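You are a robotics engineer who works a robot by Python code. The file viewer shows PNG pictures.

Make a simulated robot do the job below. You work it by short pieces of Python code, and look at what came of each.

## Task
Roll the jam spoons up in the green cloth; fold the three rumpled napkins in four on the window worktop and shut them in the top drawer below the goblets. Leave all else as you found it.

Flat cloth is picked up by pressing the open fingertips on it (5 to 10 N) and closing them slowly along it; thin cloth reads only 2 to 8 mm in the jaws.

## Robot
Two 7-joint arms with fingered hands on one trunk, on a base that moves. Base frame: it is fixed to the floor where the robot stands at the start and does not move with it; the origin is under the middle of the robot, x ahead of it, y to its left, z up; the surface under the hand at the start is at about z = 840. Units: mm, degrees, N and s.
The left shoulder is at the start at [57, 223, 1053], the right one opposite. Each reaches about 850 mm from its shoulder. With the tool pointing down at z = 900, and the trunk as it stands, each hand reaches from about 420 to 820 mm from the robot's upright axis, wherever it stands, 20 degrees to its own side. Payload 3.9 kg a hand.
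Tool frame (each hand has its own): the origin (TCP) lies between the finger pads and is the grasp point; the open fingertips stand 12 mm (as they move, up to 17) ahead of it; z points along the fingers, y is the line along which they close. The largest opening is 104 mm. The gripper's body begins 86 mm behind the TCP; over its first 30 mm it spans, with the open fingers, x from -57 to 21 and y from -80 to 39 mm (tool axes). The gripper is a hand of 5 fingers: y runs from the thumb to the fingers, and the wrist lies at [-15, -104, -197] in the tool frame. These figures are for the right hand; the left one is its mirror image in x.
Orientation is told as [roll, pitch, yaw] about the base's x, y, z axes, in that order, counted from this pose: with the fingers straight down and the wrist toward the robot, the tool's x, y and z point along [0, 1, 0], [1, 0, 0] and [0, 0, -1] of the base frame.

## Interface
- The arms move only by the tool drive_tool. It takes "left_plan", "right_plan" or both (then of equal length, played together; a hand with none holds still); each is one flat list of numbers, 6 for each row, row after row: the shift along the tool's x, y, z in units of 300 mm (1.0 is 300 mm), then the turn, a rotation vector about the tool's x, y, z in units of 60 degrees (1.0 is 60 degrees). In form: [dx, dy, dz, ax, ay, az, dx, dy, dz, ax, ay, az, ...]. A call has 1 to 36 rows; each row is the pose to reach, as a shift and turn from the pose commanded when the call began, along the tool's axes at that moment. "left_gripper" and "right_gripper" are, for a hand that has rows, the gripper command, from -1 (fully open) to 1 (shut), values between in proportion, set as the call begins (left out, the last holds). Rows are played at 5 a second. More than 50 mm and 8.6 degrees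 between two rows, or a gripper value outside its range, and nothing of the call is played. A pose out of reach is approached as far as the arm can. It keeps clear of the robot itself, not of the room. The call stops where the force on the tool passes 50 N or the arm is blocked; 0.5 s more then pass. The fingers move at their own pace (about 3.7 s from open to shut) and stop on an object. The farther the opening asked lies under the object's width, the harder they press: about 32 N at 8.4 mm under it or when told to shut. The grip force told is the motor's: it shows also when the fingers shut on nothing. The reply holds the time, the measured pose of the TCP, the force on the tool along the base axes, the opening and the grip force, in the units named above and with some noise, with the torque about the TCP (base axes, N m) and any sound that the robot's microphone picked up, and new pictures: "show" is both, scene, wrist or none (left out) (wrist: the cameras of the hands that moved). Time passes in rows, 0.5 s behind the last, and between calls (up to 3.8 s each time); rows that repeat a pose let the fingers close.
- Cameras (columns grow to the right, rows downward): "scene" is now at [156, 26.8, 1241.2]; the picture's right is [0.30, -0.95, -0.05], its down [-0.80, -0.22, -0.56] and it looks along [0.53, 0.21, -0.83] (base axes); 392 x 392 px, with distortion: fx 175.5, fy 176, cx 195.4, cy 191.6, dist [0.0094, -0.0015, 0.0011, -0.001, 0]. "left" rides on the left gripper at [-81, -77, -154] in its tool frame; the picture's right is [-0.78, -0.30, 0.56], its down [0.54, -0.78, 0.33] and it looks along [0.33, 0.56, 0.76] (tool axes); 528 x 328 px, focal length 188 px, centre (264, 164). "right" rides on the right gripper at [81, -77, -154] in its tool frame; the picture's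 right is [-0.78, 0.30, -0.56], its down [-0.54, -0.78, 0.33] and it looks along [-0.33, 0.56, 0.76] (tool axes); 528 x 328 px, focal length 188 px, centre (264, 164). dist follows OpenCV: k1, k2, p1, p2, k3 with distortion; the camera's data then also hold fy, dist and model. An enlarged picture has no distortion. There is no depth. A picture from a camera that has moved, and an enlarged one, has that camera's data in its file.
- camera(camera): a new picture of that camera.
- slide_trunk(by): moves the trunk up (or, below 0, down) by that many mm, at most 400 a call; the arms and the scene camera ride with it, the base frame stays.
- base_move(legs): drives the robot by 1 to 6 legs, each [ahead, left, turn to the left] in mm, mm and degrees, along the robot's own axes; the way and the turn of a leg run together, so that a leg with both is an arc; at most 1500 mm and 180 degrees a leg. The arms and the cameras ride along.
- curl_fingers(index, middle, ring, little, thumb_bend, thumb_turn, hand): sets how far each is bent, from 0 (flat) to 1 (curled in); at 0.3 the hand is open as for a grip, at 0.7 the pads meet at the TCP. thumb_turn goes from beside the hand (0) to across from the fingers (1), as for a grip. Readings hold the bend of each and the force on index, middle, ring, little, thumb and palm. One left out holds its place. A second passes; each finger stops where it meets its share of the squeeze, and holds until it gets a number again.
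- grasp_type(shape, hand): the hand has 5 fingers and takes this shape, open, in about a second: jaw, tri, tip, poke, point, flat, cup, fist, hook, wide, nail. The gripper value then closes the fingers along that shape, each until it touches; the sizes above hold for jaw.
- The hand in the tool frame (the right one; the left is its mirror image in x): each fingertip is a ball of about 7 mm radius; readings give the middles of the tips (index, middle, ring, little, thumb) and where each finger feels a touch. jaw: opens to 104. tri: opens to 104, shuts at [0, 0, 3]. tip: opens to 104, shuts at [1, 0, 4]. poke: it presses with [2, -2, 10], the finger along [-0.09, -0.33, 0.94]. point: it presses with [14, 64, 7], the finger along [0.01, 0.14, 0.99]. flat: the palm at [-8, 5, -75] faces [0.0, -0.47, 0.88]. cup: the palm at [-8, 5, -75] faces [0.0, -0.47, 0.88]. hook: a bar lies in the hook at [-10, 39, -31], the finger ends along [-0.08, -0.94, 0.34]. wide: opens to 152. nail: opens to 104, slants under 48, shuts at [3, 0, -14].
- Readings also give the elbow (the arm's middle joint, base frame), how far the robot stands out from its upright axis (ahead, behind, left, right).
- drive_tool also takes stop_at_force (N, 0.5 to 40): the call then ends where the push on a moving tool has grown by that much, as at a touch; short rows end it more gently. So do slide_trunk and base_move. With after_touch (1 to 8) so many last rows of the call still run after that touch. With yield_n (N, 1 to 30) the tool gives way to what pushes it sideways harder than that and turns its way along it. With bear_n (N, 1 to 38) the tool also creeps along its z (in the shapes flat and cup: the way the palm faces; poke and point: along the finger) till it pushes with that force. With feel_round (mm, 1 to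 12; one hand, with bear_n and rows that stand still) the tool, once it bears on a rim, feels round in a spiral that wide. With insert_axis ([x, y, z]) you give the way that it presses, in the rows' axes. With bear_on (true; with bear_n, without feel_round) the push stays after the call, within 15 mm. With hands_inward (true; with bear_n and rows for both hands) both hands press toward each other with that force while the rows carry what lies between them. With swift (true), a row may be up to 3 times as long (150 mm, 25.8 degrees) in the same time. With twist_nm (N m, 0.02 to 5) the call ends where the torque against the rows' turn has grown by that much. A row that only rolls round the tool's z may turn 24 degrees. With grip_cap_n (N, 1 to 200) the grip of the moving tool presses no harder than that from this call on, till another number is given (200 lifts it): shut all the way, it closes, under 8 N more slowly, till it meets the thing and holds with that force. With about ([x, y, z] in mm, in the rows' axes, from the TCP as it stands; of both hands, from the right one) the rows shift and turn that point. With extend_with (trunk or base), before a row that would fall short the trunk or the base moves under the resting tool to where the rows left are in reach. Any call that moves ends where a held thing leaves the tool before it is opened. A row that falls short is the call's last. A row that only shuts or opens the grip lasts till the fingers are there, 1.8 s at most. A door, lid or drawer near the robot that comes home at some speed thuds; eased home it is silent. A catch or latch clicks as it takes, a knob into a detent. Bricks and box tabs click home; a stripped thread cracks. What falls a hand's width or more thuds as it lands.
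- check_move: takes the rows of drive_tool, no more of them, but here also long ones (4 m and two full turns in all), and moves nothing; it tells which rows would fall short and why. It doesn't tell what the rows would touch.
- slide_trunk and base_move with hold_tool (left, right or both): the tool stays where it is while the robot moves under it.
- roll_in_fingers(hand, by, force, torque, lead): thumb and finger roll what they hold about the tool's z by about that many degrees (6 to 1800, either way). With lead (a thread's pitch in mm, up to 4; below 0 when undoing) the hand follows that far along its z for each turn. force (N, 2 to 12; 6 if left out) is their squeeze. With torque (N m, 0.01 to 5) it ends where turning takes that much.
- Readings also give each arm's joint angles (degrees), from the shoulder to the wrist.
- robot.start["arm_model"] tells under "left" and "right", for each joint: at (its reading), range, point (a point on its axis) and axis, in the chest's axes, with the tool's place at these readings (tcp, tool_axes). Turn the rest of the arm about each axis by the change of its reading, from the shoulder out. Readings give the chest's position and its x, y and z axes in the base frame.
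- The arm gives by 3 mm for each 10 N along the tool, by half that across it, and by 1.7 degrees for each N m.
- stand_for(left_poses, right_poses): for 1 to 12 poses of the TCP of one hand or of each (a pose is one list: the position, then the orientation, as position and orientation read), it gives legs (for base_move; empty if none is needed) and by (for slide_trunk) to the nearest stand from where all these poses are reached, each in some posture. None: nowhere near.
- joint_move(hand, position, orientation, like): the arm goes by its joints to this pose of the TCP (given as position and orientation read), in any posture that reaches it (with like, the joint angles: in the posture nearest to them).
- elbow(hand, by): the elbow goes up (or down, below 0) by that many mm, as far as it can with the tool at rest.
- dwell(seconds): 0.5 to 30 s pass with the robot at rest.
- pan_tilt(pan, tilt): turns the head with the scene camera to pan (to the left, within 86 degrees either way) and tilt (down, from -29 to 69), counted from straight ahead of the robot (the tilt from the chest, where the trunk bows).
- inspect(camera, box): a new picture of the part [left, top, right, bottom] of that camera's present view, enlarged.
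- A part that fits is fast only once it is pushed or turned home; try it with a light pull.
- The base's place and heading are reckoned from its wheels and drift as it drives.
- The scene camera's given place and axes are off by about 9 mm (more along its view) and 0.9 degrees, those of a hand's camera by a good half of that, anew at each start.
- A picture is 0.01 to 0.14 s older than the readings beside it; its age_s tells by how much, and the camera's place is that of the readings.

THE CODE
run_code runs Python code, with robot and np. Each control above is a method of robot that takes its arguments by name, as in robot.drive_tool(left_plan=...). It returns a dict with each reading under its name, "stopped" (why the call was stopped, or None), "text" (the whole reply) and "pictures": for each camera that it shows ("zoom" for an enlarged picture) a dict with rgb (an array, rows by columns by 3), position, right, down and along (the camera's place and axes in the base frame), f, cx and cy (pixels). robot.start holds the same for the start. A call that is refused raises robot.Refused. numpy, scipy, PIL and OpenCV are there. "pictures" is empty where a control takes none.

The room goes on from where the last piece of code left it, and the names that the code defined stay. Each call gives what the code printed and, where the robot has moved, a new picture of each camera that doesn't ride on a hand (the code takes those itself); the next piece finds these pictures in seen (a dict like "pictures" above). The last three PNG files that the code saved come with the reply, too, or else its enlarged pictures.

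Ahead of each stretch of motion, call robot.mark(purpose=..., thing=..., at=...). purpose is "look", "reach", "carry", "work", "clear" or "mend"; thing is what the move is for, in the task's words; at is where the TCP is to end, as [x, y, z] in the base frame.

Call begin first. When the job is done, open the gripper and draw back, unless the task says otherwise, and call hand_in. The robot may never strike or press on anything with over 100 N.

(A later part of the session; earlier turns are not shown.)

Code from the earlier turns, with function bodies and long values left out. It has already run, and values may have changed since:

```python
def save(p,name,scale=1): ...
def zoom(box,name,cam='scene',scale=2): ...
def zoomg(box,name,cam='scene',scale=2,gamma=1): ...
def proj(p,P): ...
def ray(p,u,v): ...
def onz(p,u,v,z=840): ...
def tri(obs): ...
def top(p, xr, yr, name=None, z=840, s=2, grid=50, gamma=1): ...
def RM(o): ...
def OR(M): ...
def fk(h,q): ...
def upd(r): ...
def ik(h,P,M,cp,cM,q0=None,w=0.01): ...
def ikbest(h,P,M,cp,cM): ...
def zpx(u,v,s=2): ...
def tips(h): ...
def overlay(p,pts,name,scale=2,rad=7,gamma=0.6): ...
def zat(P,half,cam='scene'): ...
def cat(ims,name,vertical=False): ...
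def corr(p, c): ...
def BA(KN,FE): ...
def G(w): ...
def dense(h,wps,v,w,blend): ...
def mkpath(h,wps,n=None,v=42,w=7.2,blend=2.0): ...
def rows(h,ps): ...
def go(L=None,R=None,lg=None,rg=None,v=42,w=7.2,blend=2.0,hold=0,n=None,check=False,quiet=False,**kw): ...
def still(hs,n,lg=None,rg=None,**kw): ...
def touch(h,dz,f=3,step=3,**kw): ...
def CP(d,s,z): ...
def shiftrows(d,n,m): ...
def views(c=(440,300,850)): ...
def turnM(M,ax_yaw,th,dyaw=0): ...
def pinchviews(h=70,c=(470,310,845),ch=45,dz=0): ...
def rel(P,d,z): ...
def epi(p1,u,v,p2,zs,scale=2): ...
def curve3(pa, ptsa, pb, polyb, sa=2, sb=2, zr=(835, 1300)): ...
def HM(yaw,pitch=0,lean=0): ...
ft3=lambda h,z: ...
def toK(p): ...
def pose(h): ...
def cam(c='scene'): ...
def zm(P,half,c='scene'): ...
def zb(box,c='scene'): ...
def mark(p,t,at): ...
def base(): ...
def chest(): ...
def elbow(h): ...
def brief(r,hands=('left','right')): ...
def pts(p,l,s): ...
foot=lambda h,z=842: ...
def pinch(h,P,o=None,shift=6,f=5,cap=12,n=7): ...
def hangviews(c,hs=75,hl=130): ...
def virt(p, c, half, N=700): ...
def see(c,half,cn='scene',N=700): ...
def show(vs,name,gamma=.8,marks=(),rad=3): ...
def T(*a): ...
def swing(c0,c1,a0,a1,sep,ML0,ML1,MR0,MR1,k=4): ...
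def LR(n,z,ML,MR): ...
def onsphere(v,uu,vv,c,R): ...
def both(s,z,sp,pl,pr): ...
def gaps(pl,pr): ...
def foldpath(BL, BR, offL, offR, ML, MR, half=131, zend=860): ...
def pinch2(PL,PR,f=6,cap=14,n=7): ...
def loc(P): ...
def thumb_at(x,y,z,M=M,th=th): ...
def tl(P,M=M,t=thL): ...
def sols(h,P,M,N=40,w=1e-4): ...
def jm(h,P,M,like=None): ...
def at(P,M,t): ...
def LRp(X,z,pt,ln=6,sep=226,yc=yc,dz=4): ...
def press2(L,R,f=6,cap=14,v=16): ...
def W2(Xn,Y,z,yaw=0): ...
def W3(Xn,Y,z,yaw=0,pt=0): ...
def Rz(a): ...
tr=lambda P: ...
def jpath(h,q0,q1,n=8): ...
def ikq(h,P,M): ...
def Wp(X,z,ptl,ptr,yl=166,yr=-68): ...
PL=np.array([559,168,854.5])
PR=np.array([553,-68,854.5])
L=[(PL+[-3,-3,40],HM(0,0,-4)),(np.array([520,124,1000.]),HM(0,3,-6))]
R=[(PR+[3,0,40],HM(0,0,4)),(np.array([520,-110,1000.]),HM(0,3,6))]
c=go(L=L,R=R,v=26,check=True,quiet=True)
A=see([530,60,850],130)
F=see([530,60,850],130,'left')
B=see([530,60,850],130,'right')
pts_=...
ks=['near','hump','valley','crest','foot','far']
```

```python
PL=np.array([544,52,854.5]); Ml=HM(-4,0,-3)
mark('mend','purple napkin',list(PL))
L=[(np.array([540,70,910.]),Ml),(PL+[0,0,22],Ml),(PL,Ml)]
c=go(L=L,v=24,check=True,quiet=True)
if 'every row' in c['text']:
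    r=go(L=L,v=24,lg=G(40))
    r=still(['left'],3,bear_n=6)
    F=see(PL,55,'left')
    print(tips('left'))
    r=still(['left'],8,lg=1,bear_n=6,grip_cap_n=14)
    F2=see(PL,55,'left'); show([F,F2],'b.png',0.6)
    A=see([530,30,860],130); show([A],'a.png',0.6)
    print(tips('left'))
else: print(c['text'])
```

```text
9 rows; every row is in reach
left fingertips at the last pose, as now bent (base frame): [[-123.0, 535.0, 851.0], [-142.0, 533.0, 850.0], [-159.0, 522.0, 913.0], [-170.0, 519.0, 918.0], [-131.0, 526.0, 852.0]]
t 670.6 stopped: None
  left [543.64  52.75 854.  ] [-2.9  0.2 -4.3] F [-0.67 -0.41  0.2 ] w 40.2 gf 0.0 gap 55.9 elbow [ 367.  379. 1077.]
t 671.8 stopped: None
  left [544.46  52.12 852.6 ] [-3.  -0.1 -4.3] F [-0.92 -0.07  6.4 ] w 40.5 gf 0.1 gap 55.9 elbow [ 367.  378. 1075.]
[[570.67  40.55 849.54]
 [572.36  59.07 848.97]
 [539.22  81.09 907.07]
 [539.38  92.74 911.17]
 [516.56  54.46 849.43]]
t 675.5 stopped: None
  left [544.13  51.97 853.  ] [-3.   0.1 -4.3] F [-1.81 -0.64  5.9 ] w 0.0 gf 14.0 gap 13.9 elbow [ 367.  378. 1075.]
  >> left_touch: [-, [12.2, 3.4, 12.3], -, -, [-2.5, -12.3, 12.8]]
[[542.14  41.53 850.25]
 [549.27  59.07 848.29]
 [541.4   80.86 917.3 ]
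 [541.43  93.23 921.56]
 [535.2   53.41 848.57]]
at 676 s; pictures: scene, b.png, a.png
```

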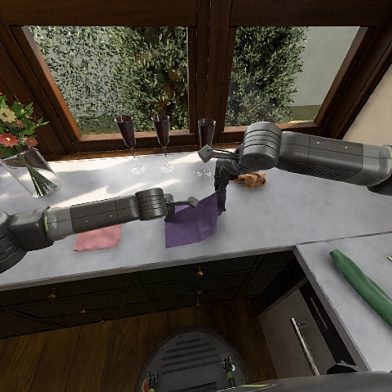

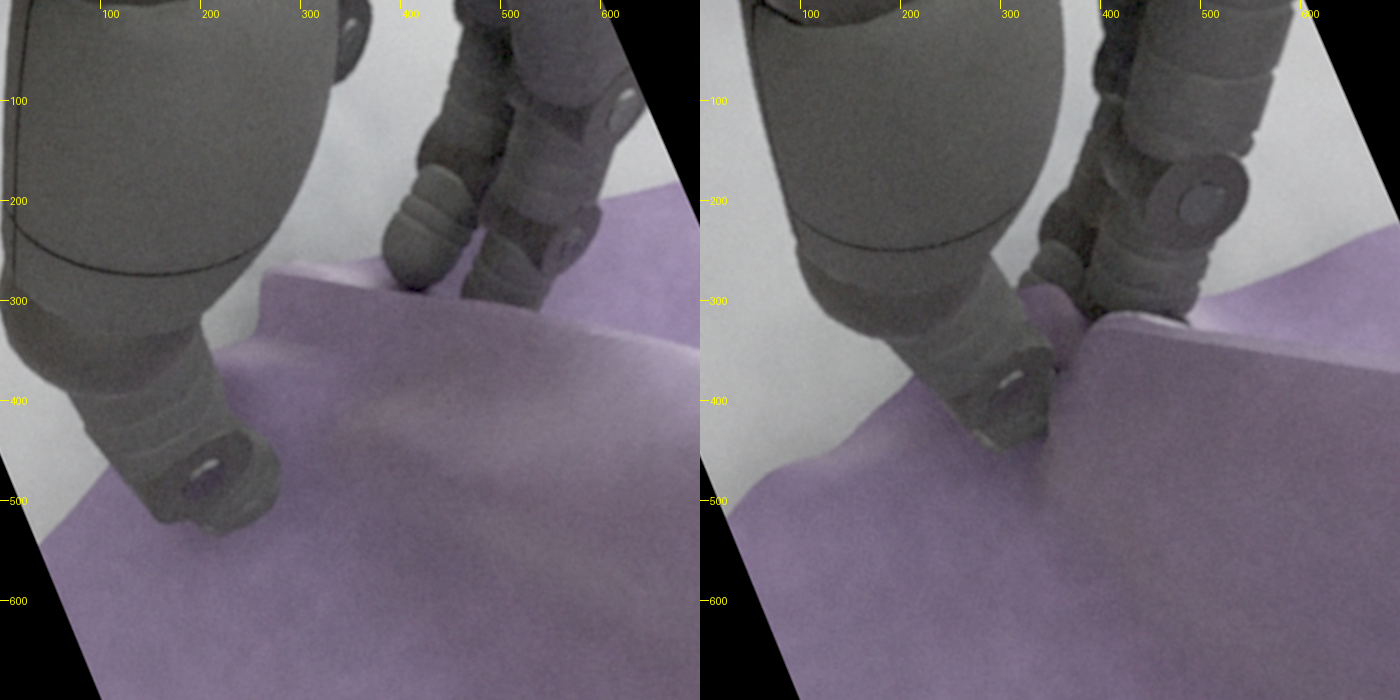

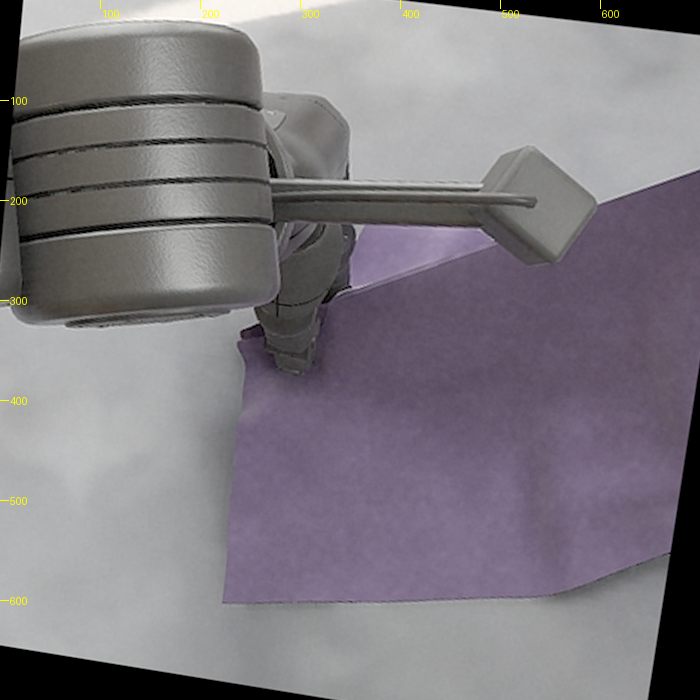

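```python
mark('work','purple napkin',[520,117,1000])
L=[(np.array([537,88,915.]),HM(-2,0,-5)),(np.array([520,117,1000.]),HM(0,3,-6))]
R=[(np.array([520,-111,1000.]),HM(0,3,6))]
c=go(L=L,R=R,v=24,check=True,quiet=True)
if 'every row' in c['text']:
    r=go(L=L,R=R,v=24,hold=2)
    A=see([520,5,920],190); show([A],'a.png',0.6)
    F=see([520,-70,900],110,'left'); B=see([520,90,900],110,'right'); show([F,B],'c.png',0.6)
```

```text
9 rows; every row is in reach
left fingertips at the last pose, as now bent (base frame): [[-181.0, 497.0, 995.0], [-200.0, 500.0, 992.0], [-223.0, 490.0, 1059.0], [-235.0, 488.0, 1064.0], [-191.0, 487.0, 993.0]]
right fingertips at the last pose, as now bent (base frame): [[25.0, 533.0, 997.0], [40.0, 536.0, 995.0], [65.0, 535.0, 1062.0], [77.0, 535.0, 1067.0], [35.0, 522.0, 997.0]]
t 678.1 stopped: None
  left [518.41 116.72 997.3 ] [-5.7  3.2  0.1] F [-0.32 -4.2  -0.1 ] w 0.0 gf 14.0 gap 15.4 elbow [ 348.  440. 1145.]
  right [ 520.35 -109.08 1000.2 ] [6.1 2.9 0.1] F [0.21 3.51 0.4 ] w 0.0 gf 14.3 gap 13.9 elbow [ 296. -419. 1178.]
at 679 s; pictures: scene, a.png, c.png
```

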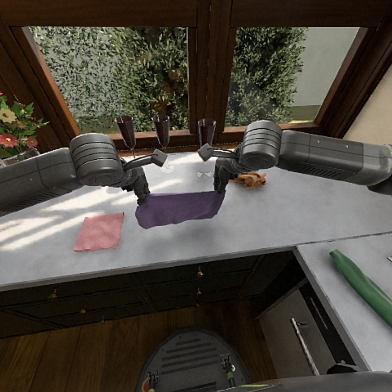

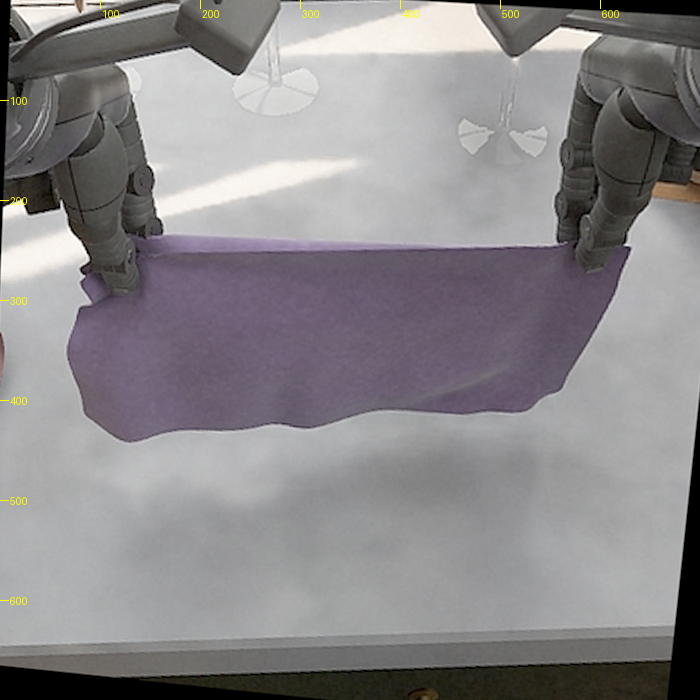

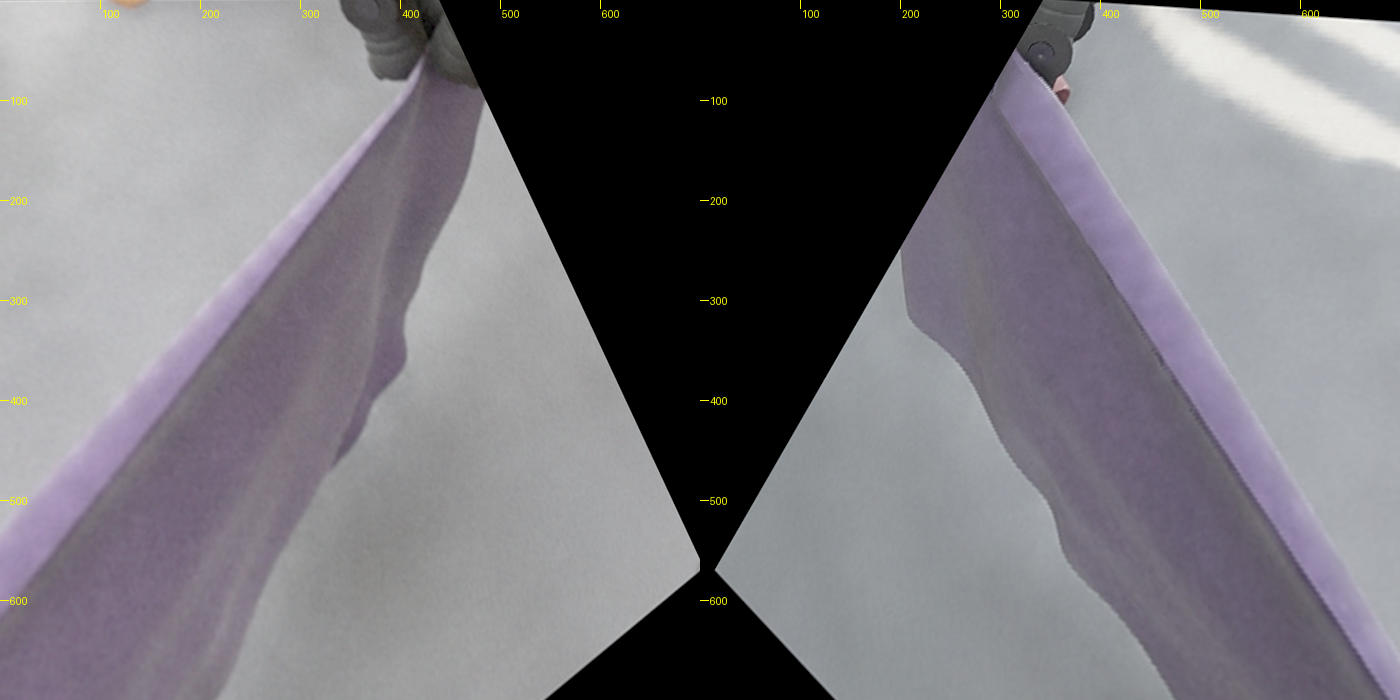

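```python
def LRp(X,z,pt,ln=6,sep=224,yc=-20):
    return (np.array([X,yc+sep/2,z]),HM(0,pt,-ln)),(np.array([X,yc-sep/2,z]),HM(0,pt,ln))
W=[LRp(425,990,16),LRp(420,968,18),LRp(462,936,18),LRp(578,859,12)]
L=[w[0] for w in W]; R=[w[1] for w in W]
mark('work','purple napkin',list(R[-1][0]))
c=go(L=L,R=R,v=28,check=True,quiet=True)
if 'every row' in c['text']:
    r=go(L=L,R=R,v=28)
    A=see([520,-20,850],180); show([A],'a.png',0.6)
    F=see([500,70,850],80,'left'); B=see([500,-120,850],80,'right'); show([F,B],'c.png',0.6)
else: print(c['text'])
```

```text
14 rows; every row is in reach
left fingertips at the last pose, as now bent (base frame): [[-165.0, 561.0, 857.0], [-184.0, 563.0, 853.0], [-209.0, 563.0, 921.0], [-221.0, 561.0, 925.0], [-175.0, 550.0, 858.0]]
right fingertips at the last pose, as now bent (base frame): [[40.0, 593.0, 855.0], [54.0, 595.0, 853.0], [78.0, 604.0, 920.0], [90.0, 605.0, 925.0], [49.0, 581.0, 857.0]]
t 681.9 stopped: None
  left [578.99  91.6  859.4 ] [-6.2 12.  -0.2] F [-0.48 -3.26 -0.2 ] w 0.0 gf 13.5 gap 15.4 elbow [ 365.  391. 1084.]
  right [ 576.65 -132.36  859.1 ] [ 6.  12.4  0.1] F [0.52 2.15 0.7 ] w 0.0 gf 13.8 gap 13.9 elbow [ 317. -393. 1119.]
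at 682 s; pictures: scene, a.png, c.png
```

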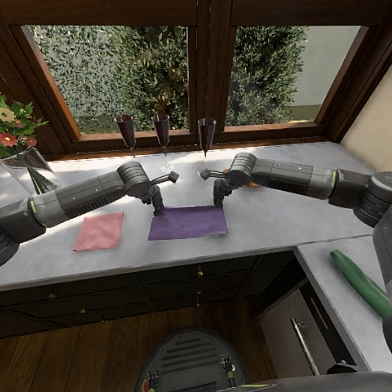

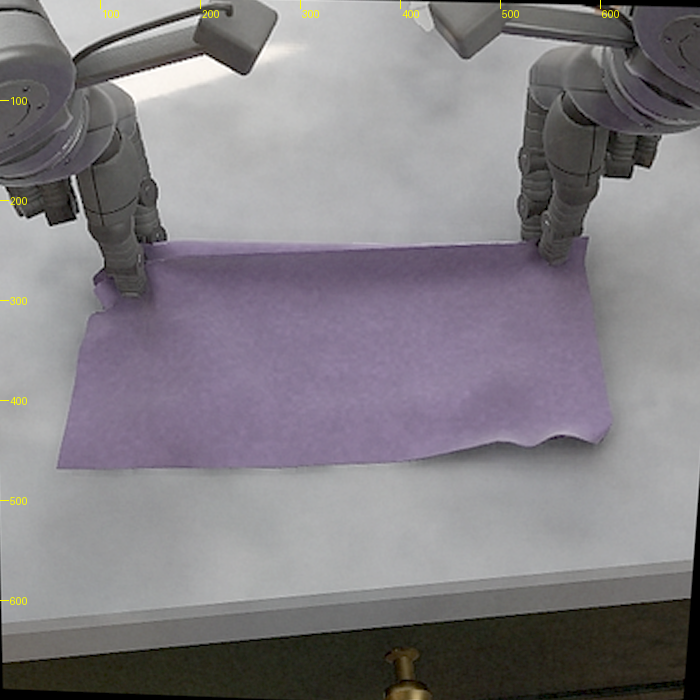

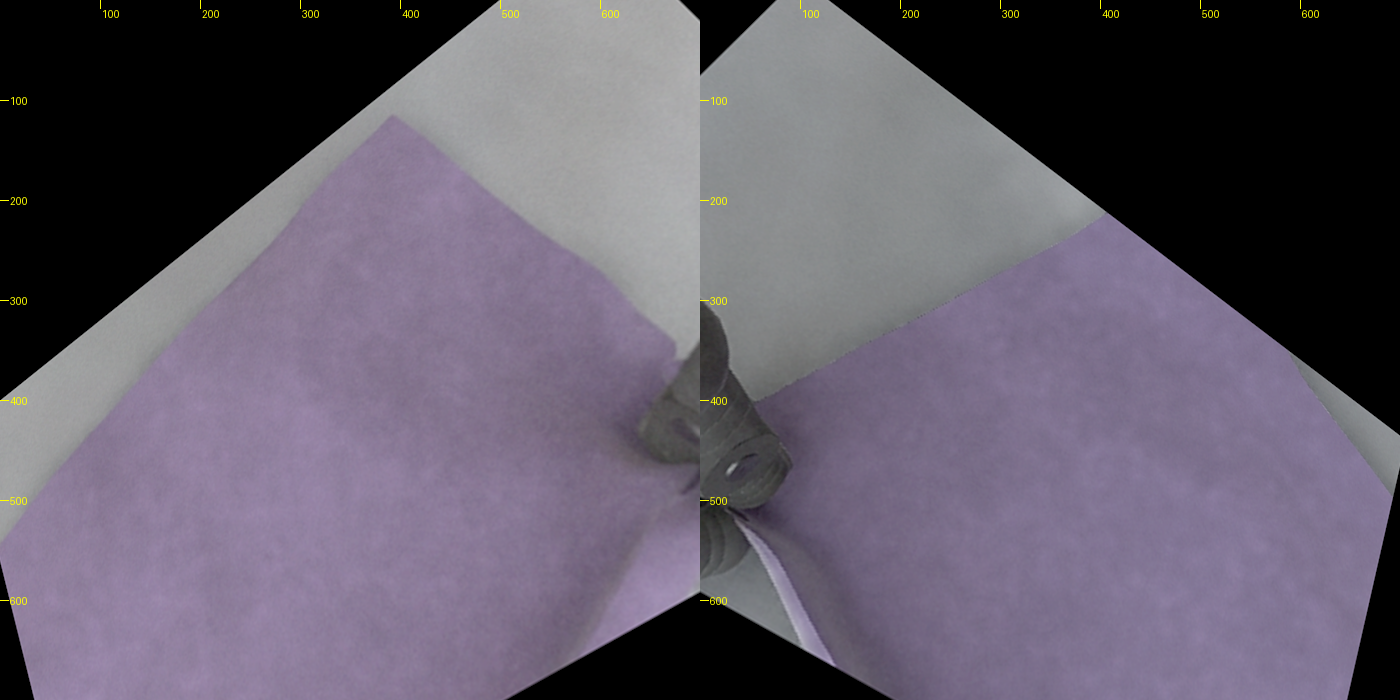

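```python
mark('clear','purple napkin',[588,-132,900])
pl,Ml=pose('left'); pr,Mr=pose('right')
r=go(L=[(pl+[10,0,-1],None)],R=[(pr+[8,0,-1],None)],n=4,lg=G(20),rg=G(18))
mark('reach','purple napkin',[582,-30,915])
L=[(pl+[12,0,42],HM(0,8,-6)),(np.array([525,65,925.]),HM(-50,0,4)),(np.array([486,-10,915.]),HM(-90,0,12))]
R=[(pr+[10,0,42],HM(0,8,6)),(np.array([590,-115,925.]),HM(50,0,5)),(np.array([582,-30,915.]),HM(90,0,4))]
c=go(L=L,R=R,v=30,check=True,quiet=True)
if 'every row' in c['text']:
    r=go(L=L,R=R,v=30,lg=G(36),rg=G(36))
    p=cam('scene'); top(p,(420,650),(-190,150),'a.png',842,2.6,20,0.6)
    l=cam('left'); r_=cam('right')
    top(l,(420,650),(-190,150),'b.png',843,2.6,20,0.6)
    top(r_,(420,650),(-190,150),'c.png',843,2.6,20,0.6)
```

```text
t 683.1 stopped: None
  left [589.6   92.26 857.7 ] [-6.2 11.9 -0.2] F [-0.38 -0.55 -0.2 ] w 18.9 gf 0.1 gap 36.8 elbow [ 366.  387. 1084.]
  right [ 585.34 -133.74  857.4 ] [ 6.  12.4  0.1] F [ 0.25 -0.34  0.3 ] w 18.9 gf 0.1 gap 34.6 elbow [ 321. -389. 1121.]
17 rows; every row is in reach
left fingertips at the last pose, as now bent (base frame): [[-43.0, 477.0, 909.0], [-45.0, 494.0, 913.0], [-69.0, 494.0, 974.0], [-72.0, 504.0, 983.0], [-80.0, 480.0, 912.0]]
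right fingertips at the last pose, as now bent (base frame): [[-70.0, 569.0, 912.0], [-73.0, 586.0, 911.0], [-53.0, 610.0, 971.0], [-54.0, 622.0, 975.0], [-39.0, 582.0, 912.0]]
t 686.9 stopped: None
  left [486.94 -10.14 914.2 ] [ 12.2  -0.1 -89.8] F [-0.6  -0.62  0.  ] w 32.4 gf 0.1 gap 51.0 elbow [ 373.  387. 1119.]
  right [581.53 -29.47 914.8 ] [ 4.   0.  89.7] F [ 0.47 -0.27  0.2 ] w 35.6 gf 0.0 gap 52.2 elbow [ 364. -315. 1109.]
at 687 s; pictures: scene, a.png, b.png, c.png
```

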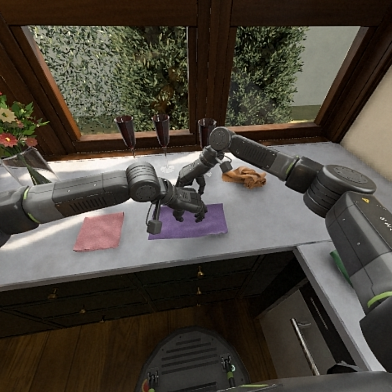

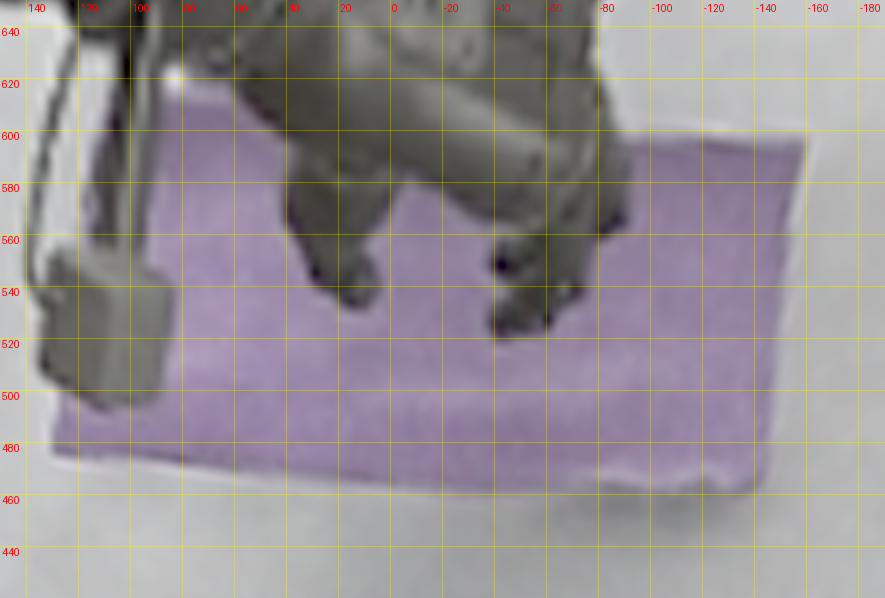

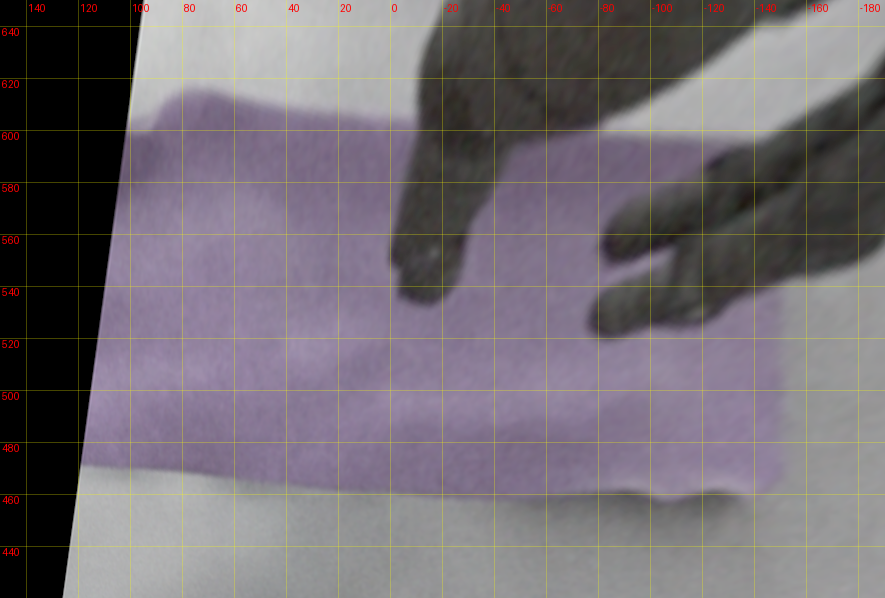

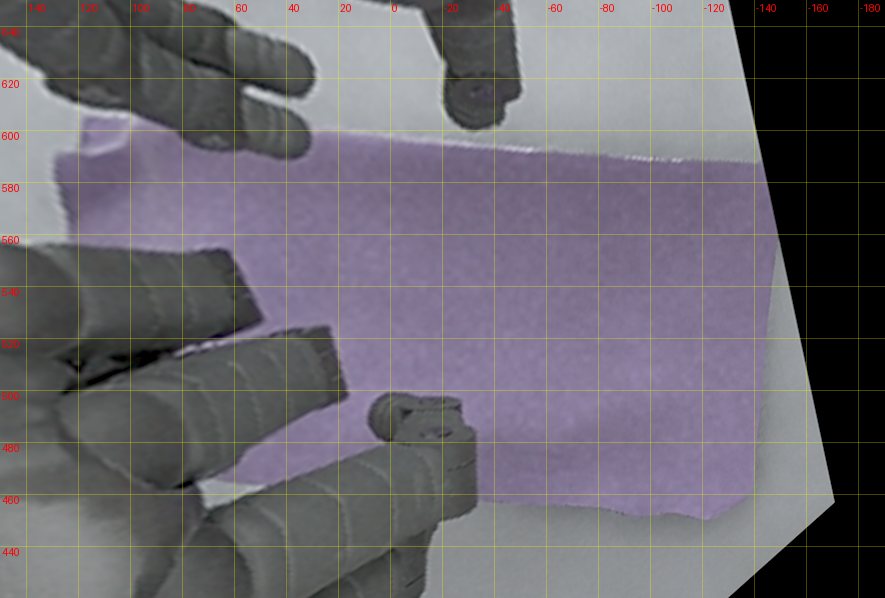

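```python
PL=np.array([484,-8,856.]); PR=np.array([577,-18,856.])
mark('reach','purple napkin',list(PR))
L=[(PL+[0,0,22],HM(-95,0,11)),(PL,HM(-95,0,11))]
R=[(PR+[0,0,22],HM(85,0,3)),(PR,HM(85,0,3))]
c=go(L=L,R=R,v=16,check=True,quiet=True)
if 'every row' in c['text']:
    r=press2(L,R,6,14)
    F=see(PL,60,'left'); B=see(PR,60,'right'); show([F,B],'b.png',0.6)
    v=see([520,-10,850],170); show([v],'a.png',0.6)
    print(tips('left'),tips('right'))
```

```text
6 rows; every row is in reach
left fingertips at the last pose, as now bent (base frame): [[-37.0, 473.0, 851.0], [-38.0, 489.0, 854.0], [-70.0, 493.0, 915.0], [-72.0, 503.0, 924.0], [-88.0, 478.0, 854.0]]
right fingertips at the last pose, as now bent (base frame): [[-91.0, 563.0, 853.0], [-92.0, 581.0, 852.0], [-61.0, 602.0, 911.0], [-61.0, 614.0, 917.0], [-41.0, 576.0, 853.0]]
t 689.4 stopped: None
  left [483.68  -8.95 854.9 ] [ 11.   -0.4 -95.2] F [-1.18 -0.43  4.3 ] w 34.3 gf 0.1 gap 49.8 elbow [ 368.  382. 1084.]
  right [577.29 -17.82 852.3 ] [ 2.8 -0.1 85.1] F [-0.18 -1.19  6.6 ] w 36.2 gf 0.1 gap 52.2 elbow [ 358. -315. 1081.]
t 693.0 stopped: None
  left [485.05  -8.55 854.9 ] [ 11.3  -0.2 -95.2] F [ 0.58 -0.89  6.3 ] w 0.0 gf 14.4 gap 13.6 elbow [ 368.  382. 1084.]
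  right [577.25 -18.12 853.9 ] [ 2.8  0.  85.1] F [-0.66 -1.02  6.2 ] w 0.0 gf 13.6 gap 18.4 elbow [ 358. -315. 1081.]
[[477.9   -7.71 850.61]
 [493.27 -14.53 852.58]
 [497.4   -4.41 923.34]
 [508.17  -4.66 931.81]
 [490.51  -2.53 851.37]] [[566.61 -12.69 848.83]
 [586.46 -13.79 847.86]
 [605.18 -24.73 918.69]
 [617.15 -26.66 922.2 ]
 [576.08 -28.46 850.21]]
at 693 s; pictures: scene, b.png, a.png
```

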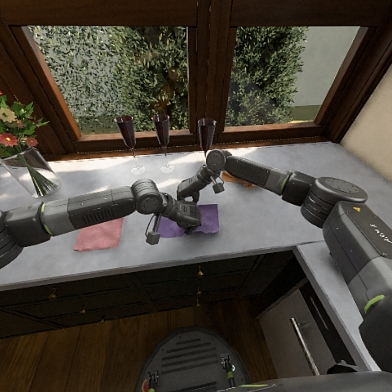

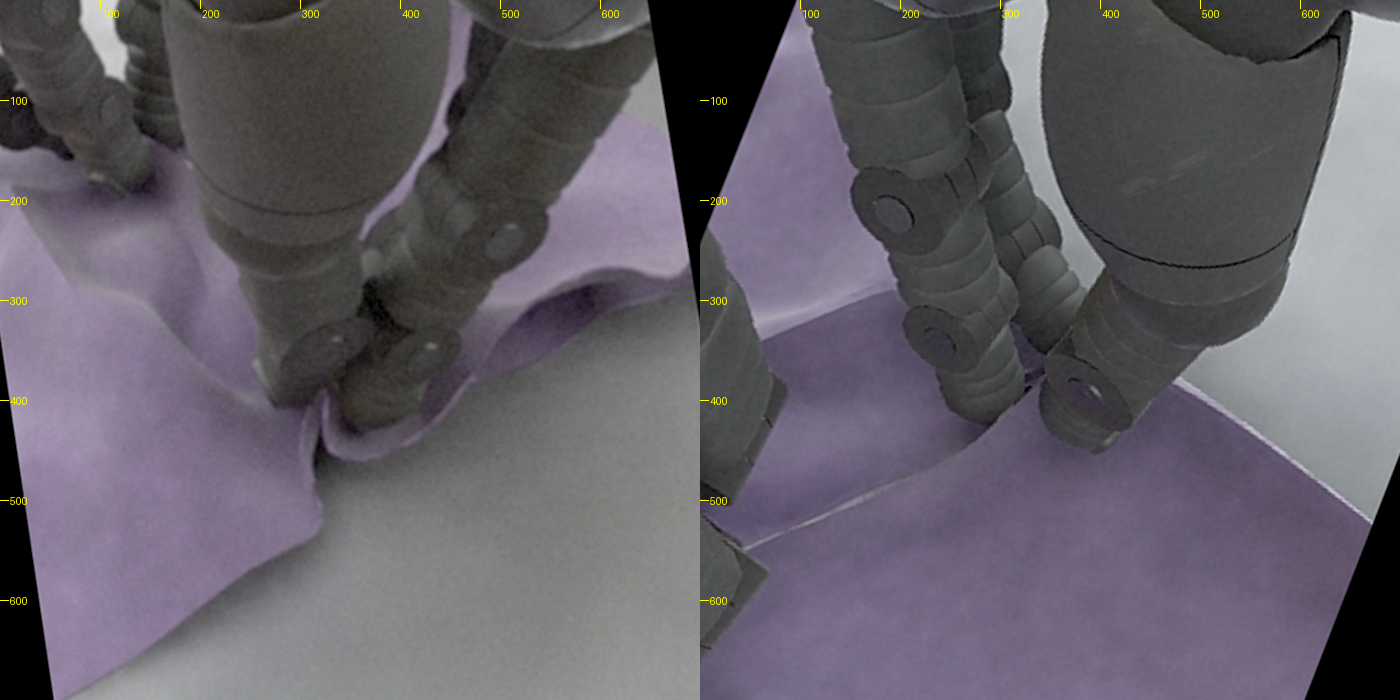

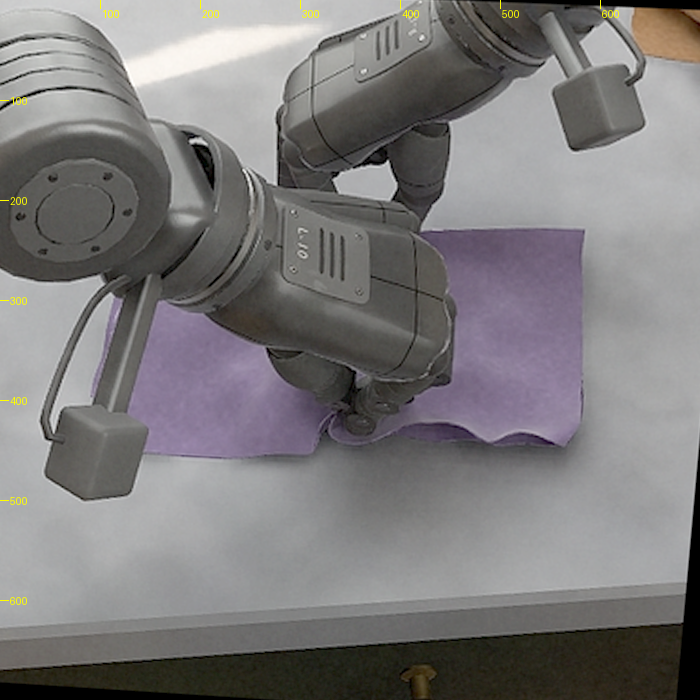

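```python
dX=92
def W3(Xn,Y,z,yaw=0):
    return (np.array([Xn,Y-2,z+1.]),HM(-90+yaw,0,11)),(np.array([Xn+dX*np.cos(np.radians(yaw)),Y+dX*np.sin(np.radians(yaw))-1,z]),HM(90+yaw,0,3))
mark('work','purple napkin',[548,-90,990])
W=[W3(483,-9,890,-4),W3(456,-85,990,0)]
L=[w[0] for w in W]; R=[w[1] for w in W]
c=go(L=L,R=R,v=26,check=True,quiet=True)
if 'every row' in c['text']:
    r=go(L=L,R=R,v=26,hold=1)
    v=see([500,-85,910],150); show([v],'a.png',0.6)
    F=see([490,-85,920],100,'left'); B=see([530,-85,920],100,'right'); show([F,B],'b.png',0.6)
else: print(c['text'])
```

```text
9 rows; every row is in reach
left fingertips at the last pose, as now bent (base frame): [[21.0, 457.0, 983.0], [24.0, 473.0, 985.0], [14.0, 476.0, 1056.0], [11.0, 486.0, 1064.0], [12.0, 468.0, 984.0]]
right fingertips at the last pose, as now bent (base frame): [[3.0, 543.0, 983.0], [-1.0, 563.0, 982.0], [5.0, 583.0, 1052.0], [5.0, 596.0, 1055.0], [16.0, 555.0, 983.0]]
t 696.2 stopped: None
  left [456.25 -87.89 987.  ] [ 10.6   0.5 -89.9] F [-0.54 -0.93 -0.2 ] w 0.0 gf 14.4 gap 13.0 elbow [ 396.  315. 1158.]
  right [548.64 -85.87 987.4 ] [ 3.1 -0.2 89.6] F [ 0.37 -0.26  0.  ] w 0.0 gf 14.0 gap 17.2 elbow [ 335. -373. 1140.]
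at 697 s; pictures: scene, a.png, b.png
```

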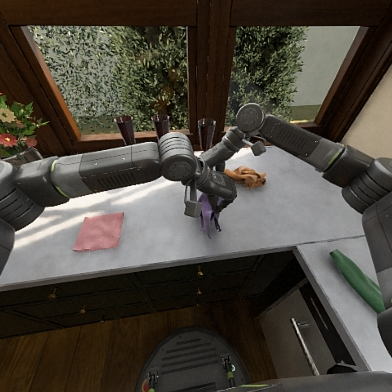

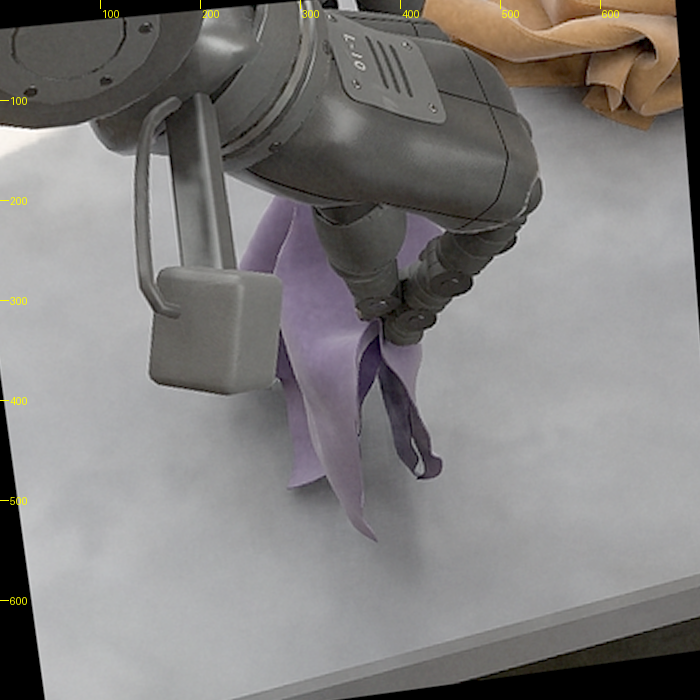

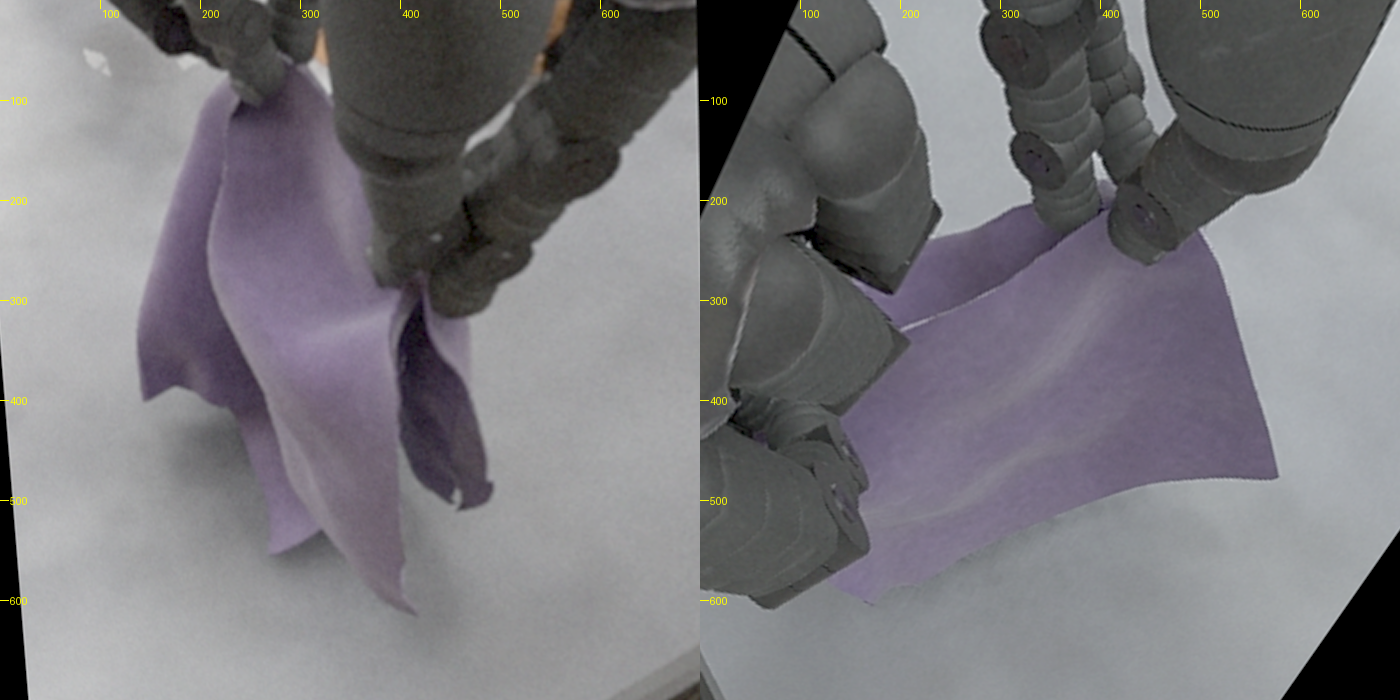

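```python
for nm,a,b in (('left outer',(376,542),(415,613)),('right inner',(422,478),(458,511)),('right outer',(441,466),(492,487)),('other',(288,488),(270,553))):
    print(nm,T((v,*a),(F,*b)))
print('right far',[onz(B,578,477,z) for z in (855,870)],'right near',[onz(B,175,603,z) for z in (855,870)])
print('left far',[onz(F,143,402,z) for z in (855,870)])
print(tips('left')[[0,1,4]].mean(0),tips('right')[[0,1,4]].mean(0))
```

```text
left outer (array([433.88, -76.74, 860.34]), array([0., 0.]))
right inner (array([ 452.84, -103.37,  869.98]), array([0.3, 0.3]))
right outer (array([ 447.1 , -109.56,  886.45]), array([0.5, 0.5]))
other (array([477.96, -49.13, 849.08]), array([0.3, 0.3]))
right far [array([ 582.16, -148.23,  855.  ]), array([ 576.59, -148.88,  870.  ])] right near [array([ 446.83, -102.46,  855.  ]), array([ 448.31, -105.5 ,  870.  ])]
left far [array([550.63, -33.31, 855.  ]), array([539.13, -31.78, 870.  ])]
[458.41 -87.49 983.44] [547.66 -86.35 982.88]
at 697 s; pictures: none, as the robot has not moved
```

```python
Ye=-268
mark('work','purple napkin',[548,Ye,861])
W=[W3(456,Ye+165,968),W3(456,Ye+114,940),W3(456,Ye,861)]
L=[w[0] for w in W]; R=[w[1] for w in W]
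c=go(L=L,R=R,v=26,check=True,quiet=True)
if 'every row' in c['text']:
    r=go(L=L,R=R,v=26)
    v=see([500,-200,850],130); show([v],'a.png',0.6)
    F=see([500,-210,850],100,'left'); show([F],'b.png',0.6)
else: print(c['text'])
```

```text
11 rows; every row is in reach
left fingertips at the last pose, as now bent (base frame): [[202.0, 484.0, 858.0], [204.0, 501.0, 859.0], [194.0, 502.0, 932.0], [192.0, 513.0, 939.0], [195.0, 495.0, 860.0]]
right fingertips at the last pose, as now bent (base frame): [[185.0, 571.0, 858.0], [180.0, 590.0, 856.0], [186.0, 611.0, 926.0], [186.0, 623.0, 930.0], [196.0, 584.0, 858.0]]
t 699.3 stopped: None
  left [ 456.85 -270.04  862.3 ] [ 11.    0.1 -89.9] F [-0.3  -0.66  0.2 ] w 0.0 gf 13.5 gap 13.0 elbow [ 364.  131. 1089.]
  right [ 548.54 -269.32  861.6 ] [ 2.8  0.3 90.2] F [ 0.4  -0.06  0.7 ] w 0.0 gf 14.4 gap 17.2 elbow [ 276. -429. 1096.]
at 699 s; pictures: scene, a.png, b.png
```

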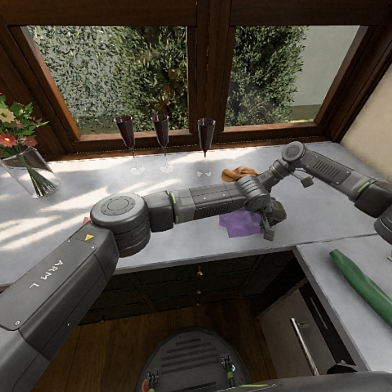

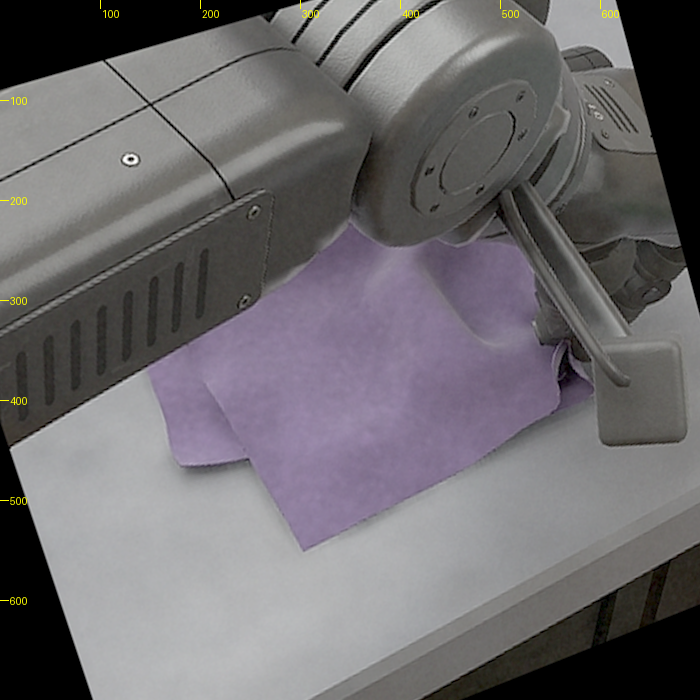

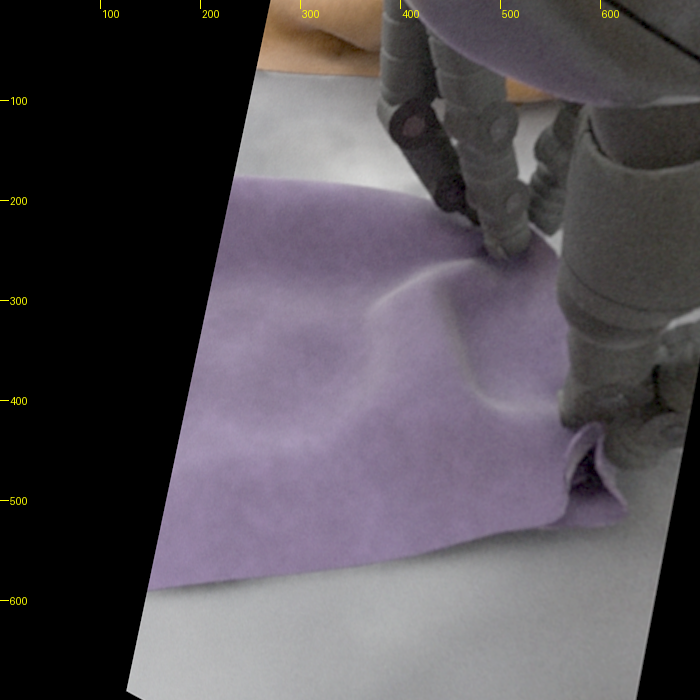

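```python
mark('clear','purple napkin',[575,-320,955])
pl,Ml=pose('left'); pr,Mr=pose('right')
r=go(L=[(pl+[0,-8,0],None)],R=[(pr+[0,-8,0],None)],n=4,lg=G(18),rg=G(18))
L=[(pl+[0,-4,45],HM(-90,0,12)),(np.array([455,-150,945.]),HM(-75,-5,5)),(np.array([490,-20,960.]),HM(-45,-10,-5))]
R=[(pr+[0,-4,45],HM(90,0,4)),(np.array([560,-300,935.]),HM(70,0,4)),(np.array([575,-320,955.]),HM(35,-5,4))]
c=go(L=L,R=R,v=36,check=True,quiet=True)
if 'every row' in c['text']:
    r=go(L=L,R=R,v=36)
    A=see([510,-200,845],110); B=see([520,-200,845],110,'right'); C=see([520,-190,845],100,'left')
    show([A],'a.png',0.6); show([B],'b.png',0.6); show([C],'c.png',0.6)
```

```text
t 701.3 stopped: None
  left [ 456.49 -278.67  862.6 ] [ 11.    0.  -89.9] F [-0.41 -0.75 -0.1 ] w 19.2 gf 0.1 gap 34.6 elbow [ 360.  122. 1089.]
  right [ 548.96 -277.47  861.3 ] [ 2.8  0.3 90.2] F [ 0.49 -0.07  0.1 ] w 19.7 gf 0.0 gap 33.6 elbow [ 275. -429. 1096.]
12 rows; every row is in reach
left fingertips at the last pose, as now bent (base frame): [[-35.0, 495.0, 959.0], [-50.0, 506.0, 958.0], [-86.0, 492.0, 1011.0], [-97.0, 497.0, 1016.0], [-62.0, 474.0, 954.0]]
right fingertips at the last pose, as now bent (base frame): [[215.0, 621.0, 953.0], [228.0, 634.0, 952.0], [262.0, 627.0, 1007.0], [272.0, 634.0, 1013.0], [244.0, 603.0, 951.0]]
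t 704.1 stopped: None
  left [490.24 -18.62 959.6 ] [ -5.1 -10.1 -45.1] F [-0.64 -0.92  0.1 ] w 19.2 gf 0.0 gap 34.6 elbow [ 365.  401. 1107.]
  right [ 574.99 -320.23  954.4 ] [ 4.2 -5.3 35.1] F [ 0.3  -0.04  0.1 ] w 19.7 gf 0.0 gap 33.6 elbow [ 196. -484. 1136.]
at 704 s; pictures: scene, a.png, b.png, c.png
```

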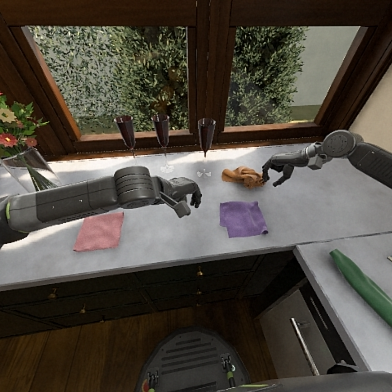

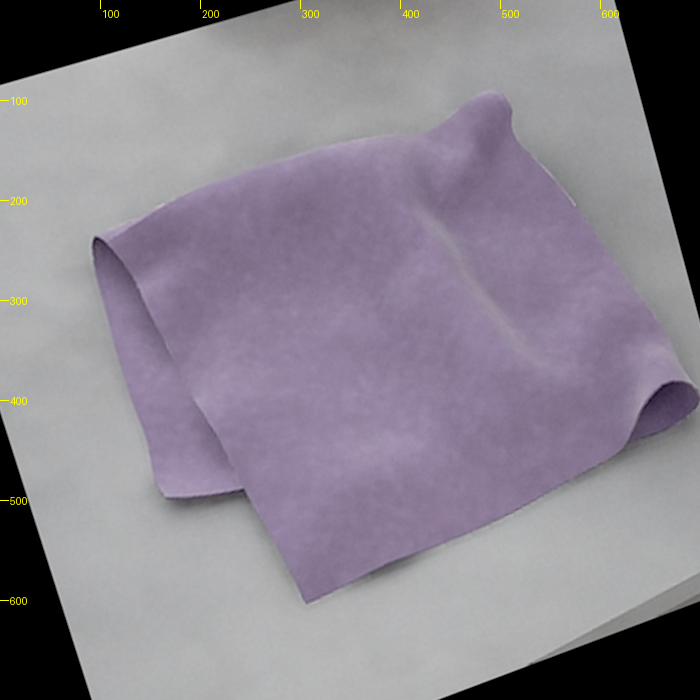

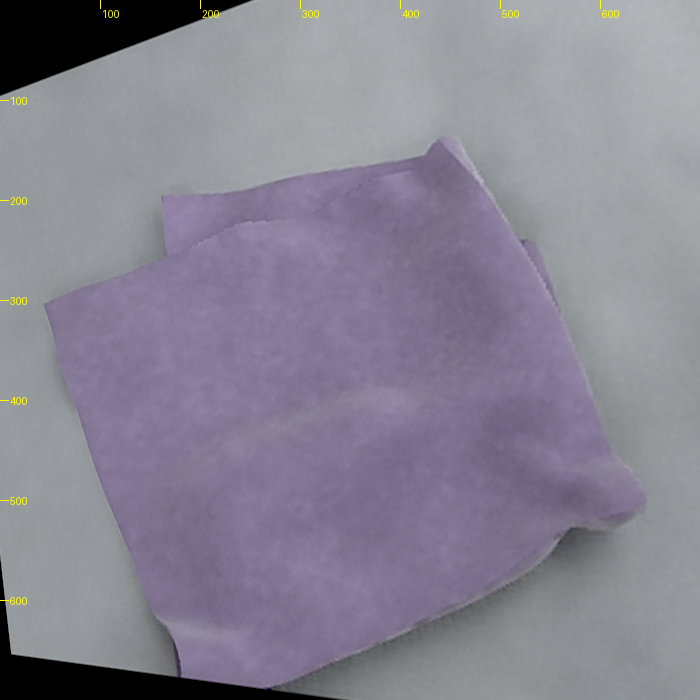

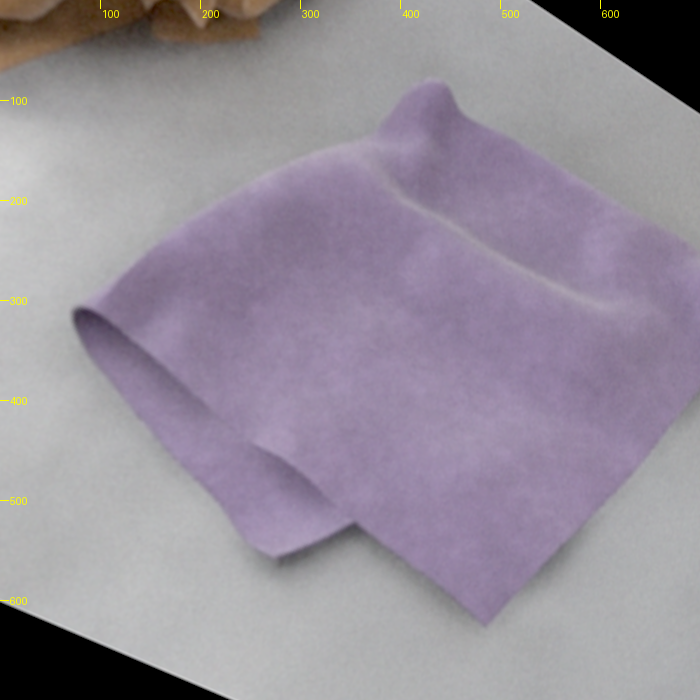

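```python
Pi=T((A,165,497),(B,162,196),(C,275,558)); Po=T((A,306,603),(B,44,304),(C,486,625)); Pl=T((A,97,238),(B,445,137),(C,80,308))
print(Pi,Po,Pl)
print(np.linalg.norm(Pi[0]-Po[0]),np.linalg.norm(Pi[0]-Pl[0]),np.linalg.norm(Po[0]-Pl[0]))
print('cross',T((A,243,489),(B,169,257),(C,355,523)))
print('RM',onz(B,535,240,846),'vertex',T((A,495,92),(B,643,500),(C,432,80)),'spine near',onz(A,690,395,850))
p=cam('scene'); top(p,(400,620),(-330,-90),'a.png',843,2.8,20,0.6)
```

```text
(array([ 488.83, -121.58,  848.23]), array([1.3, 0.7, 1. ])) (array([ 439.04, -140.1 ,  843.12]), array([1.5, 1.1, 0.6])) (array([ 583.26, -148.57,  856.32]), array([1.5, 0.4, 1.3]))
53.36442443567487 98.54947315448491 145.0719416246412
cross (array([ 481.51, -143.54,  845.29]), array([1.5, 1.3, 1. ]))
RM [ 593.24 -192.54  846.  ] vertex (array([ 561.58, -286.41,  869.54]), array([1.5, 1.5, 1. ])) spine near [ 436.95 -277.5   850.  ]
at 704 s; pictures: a.png
```

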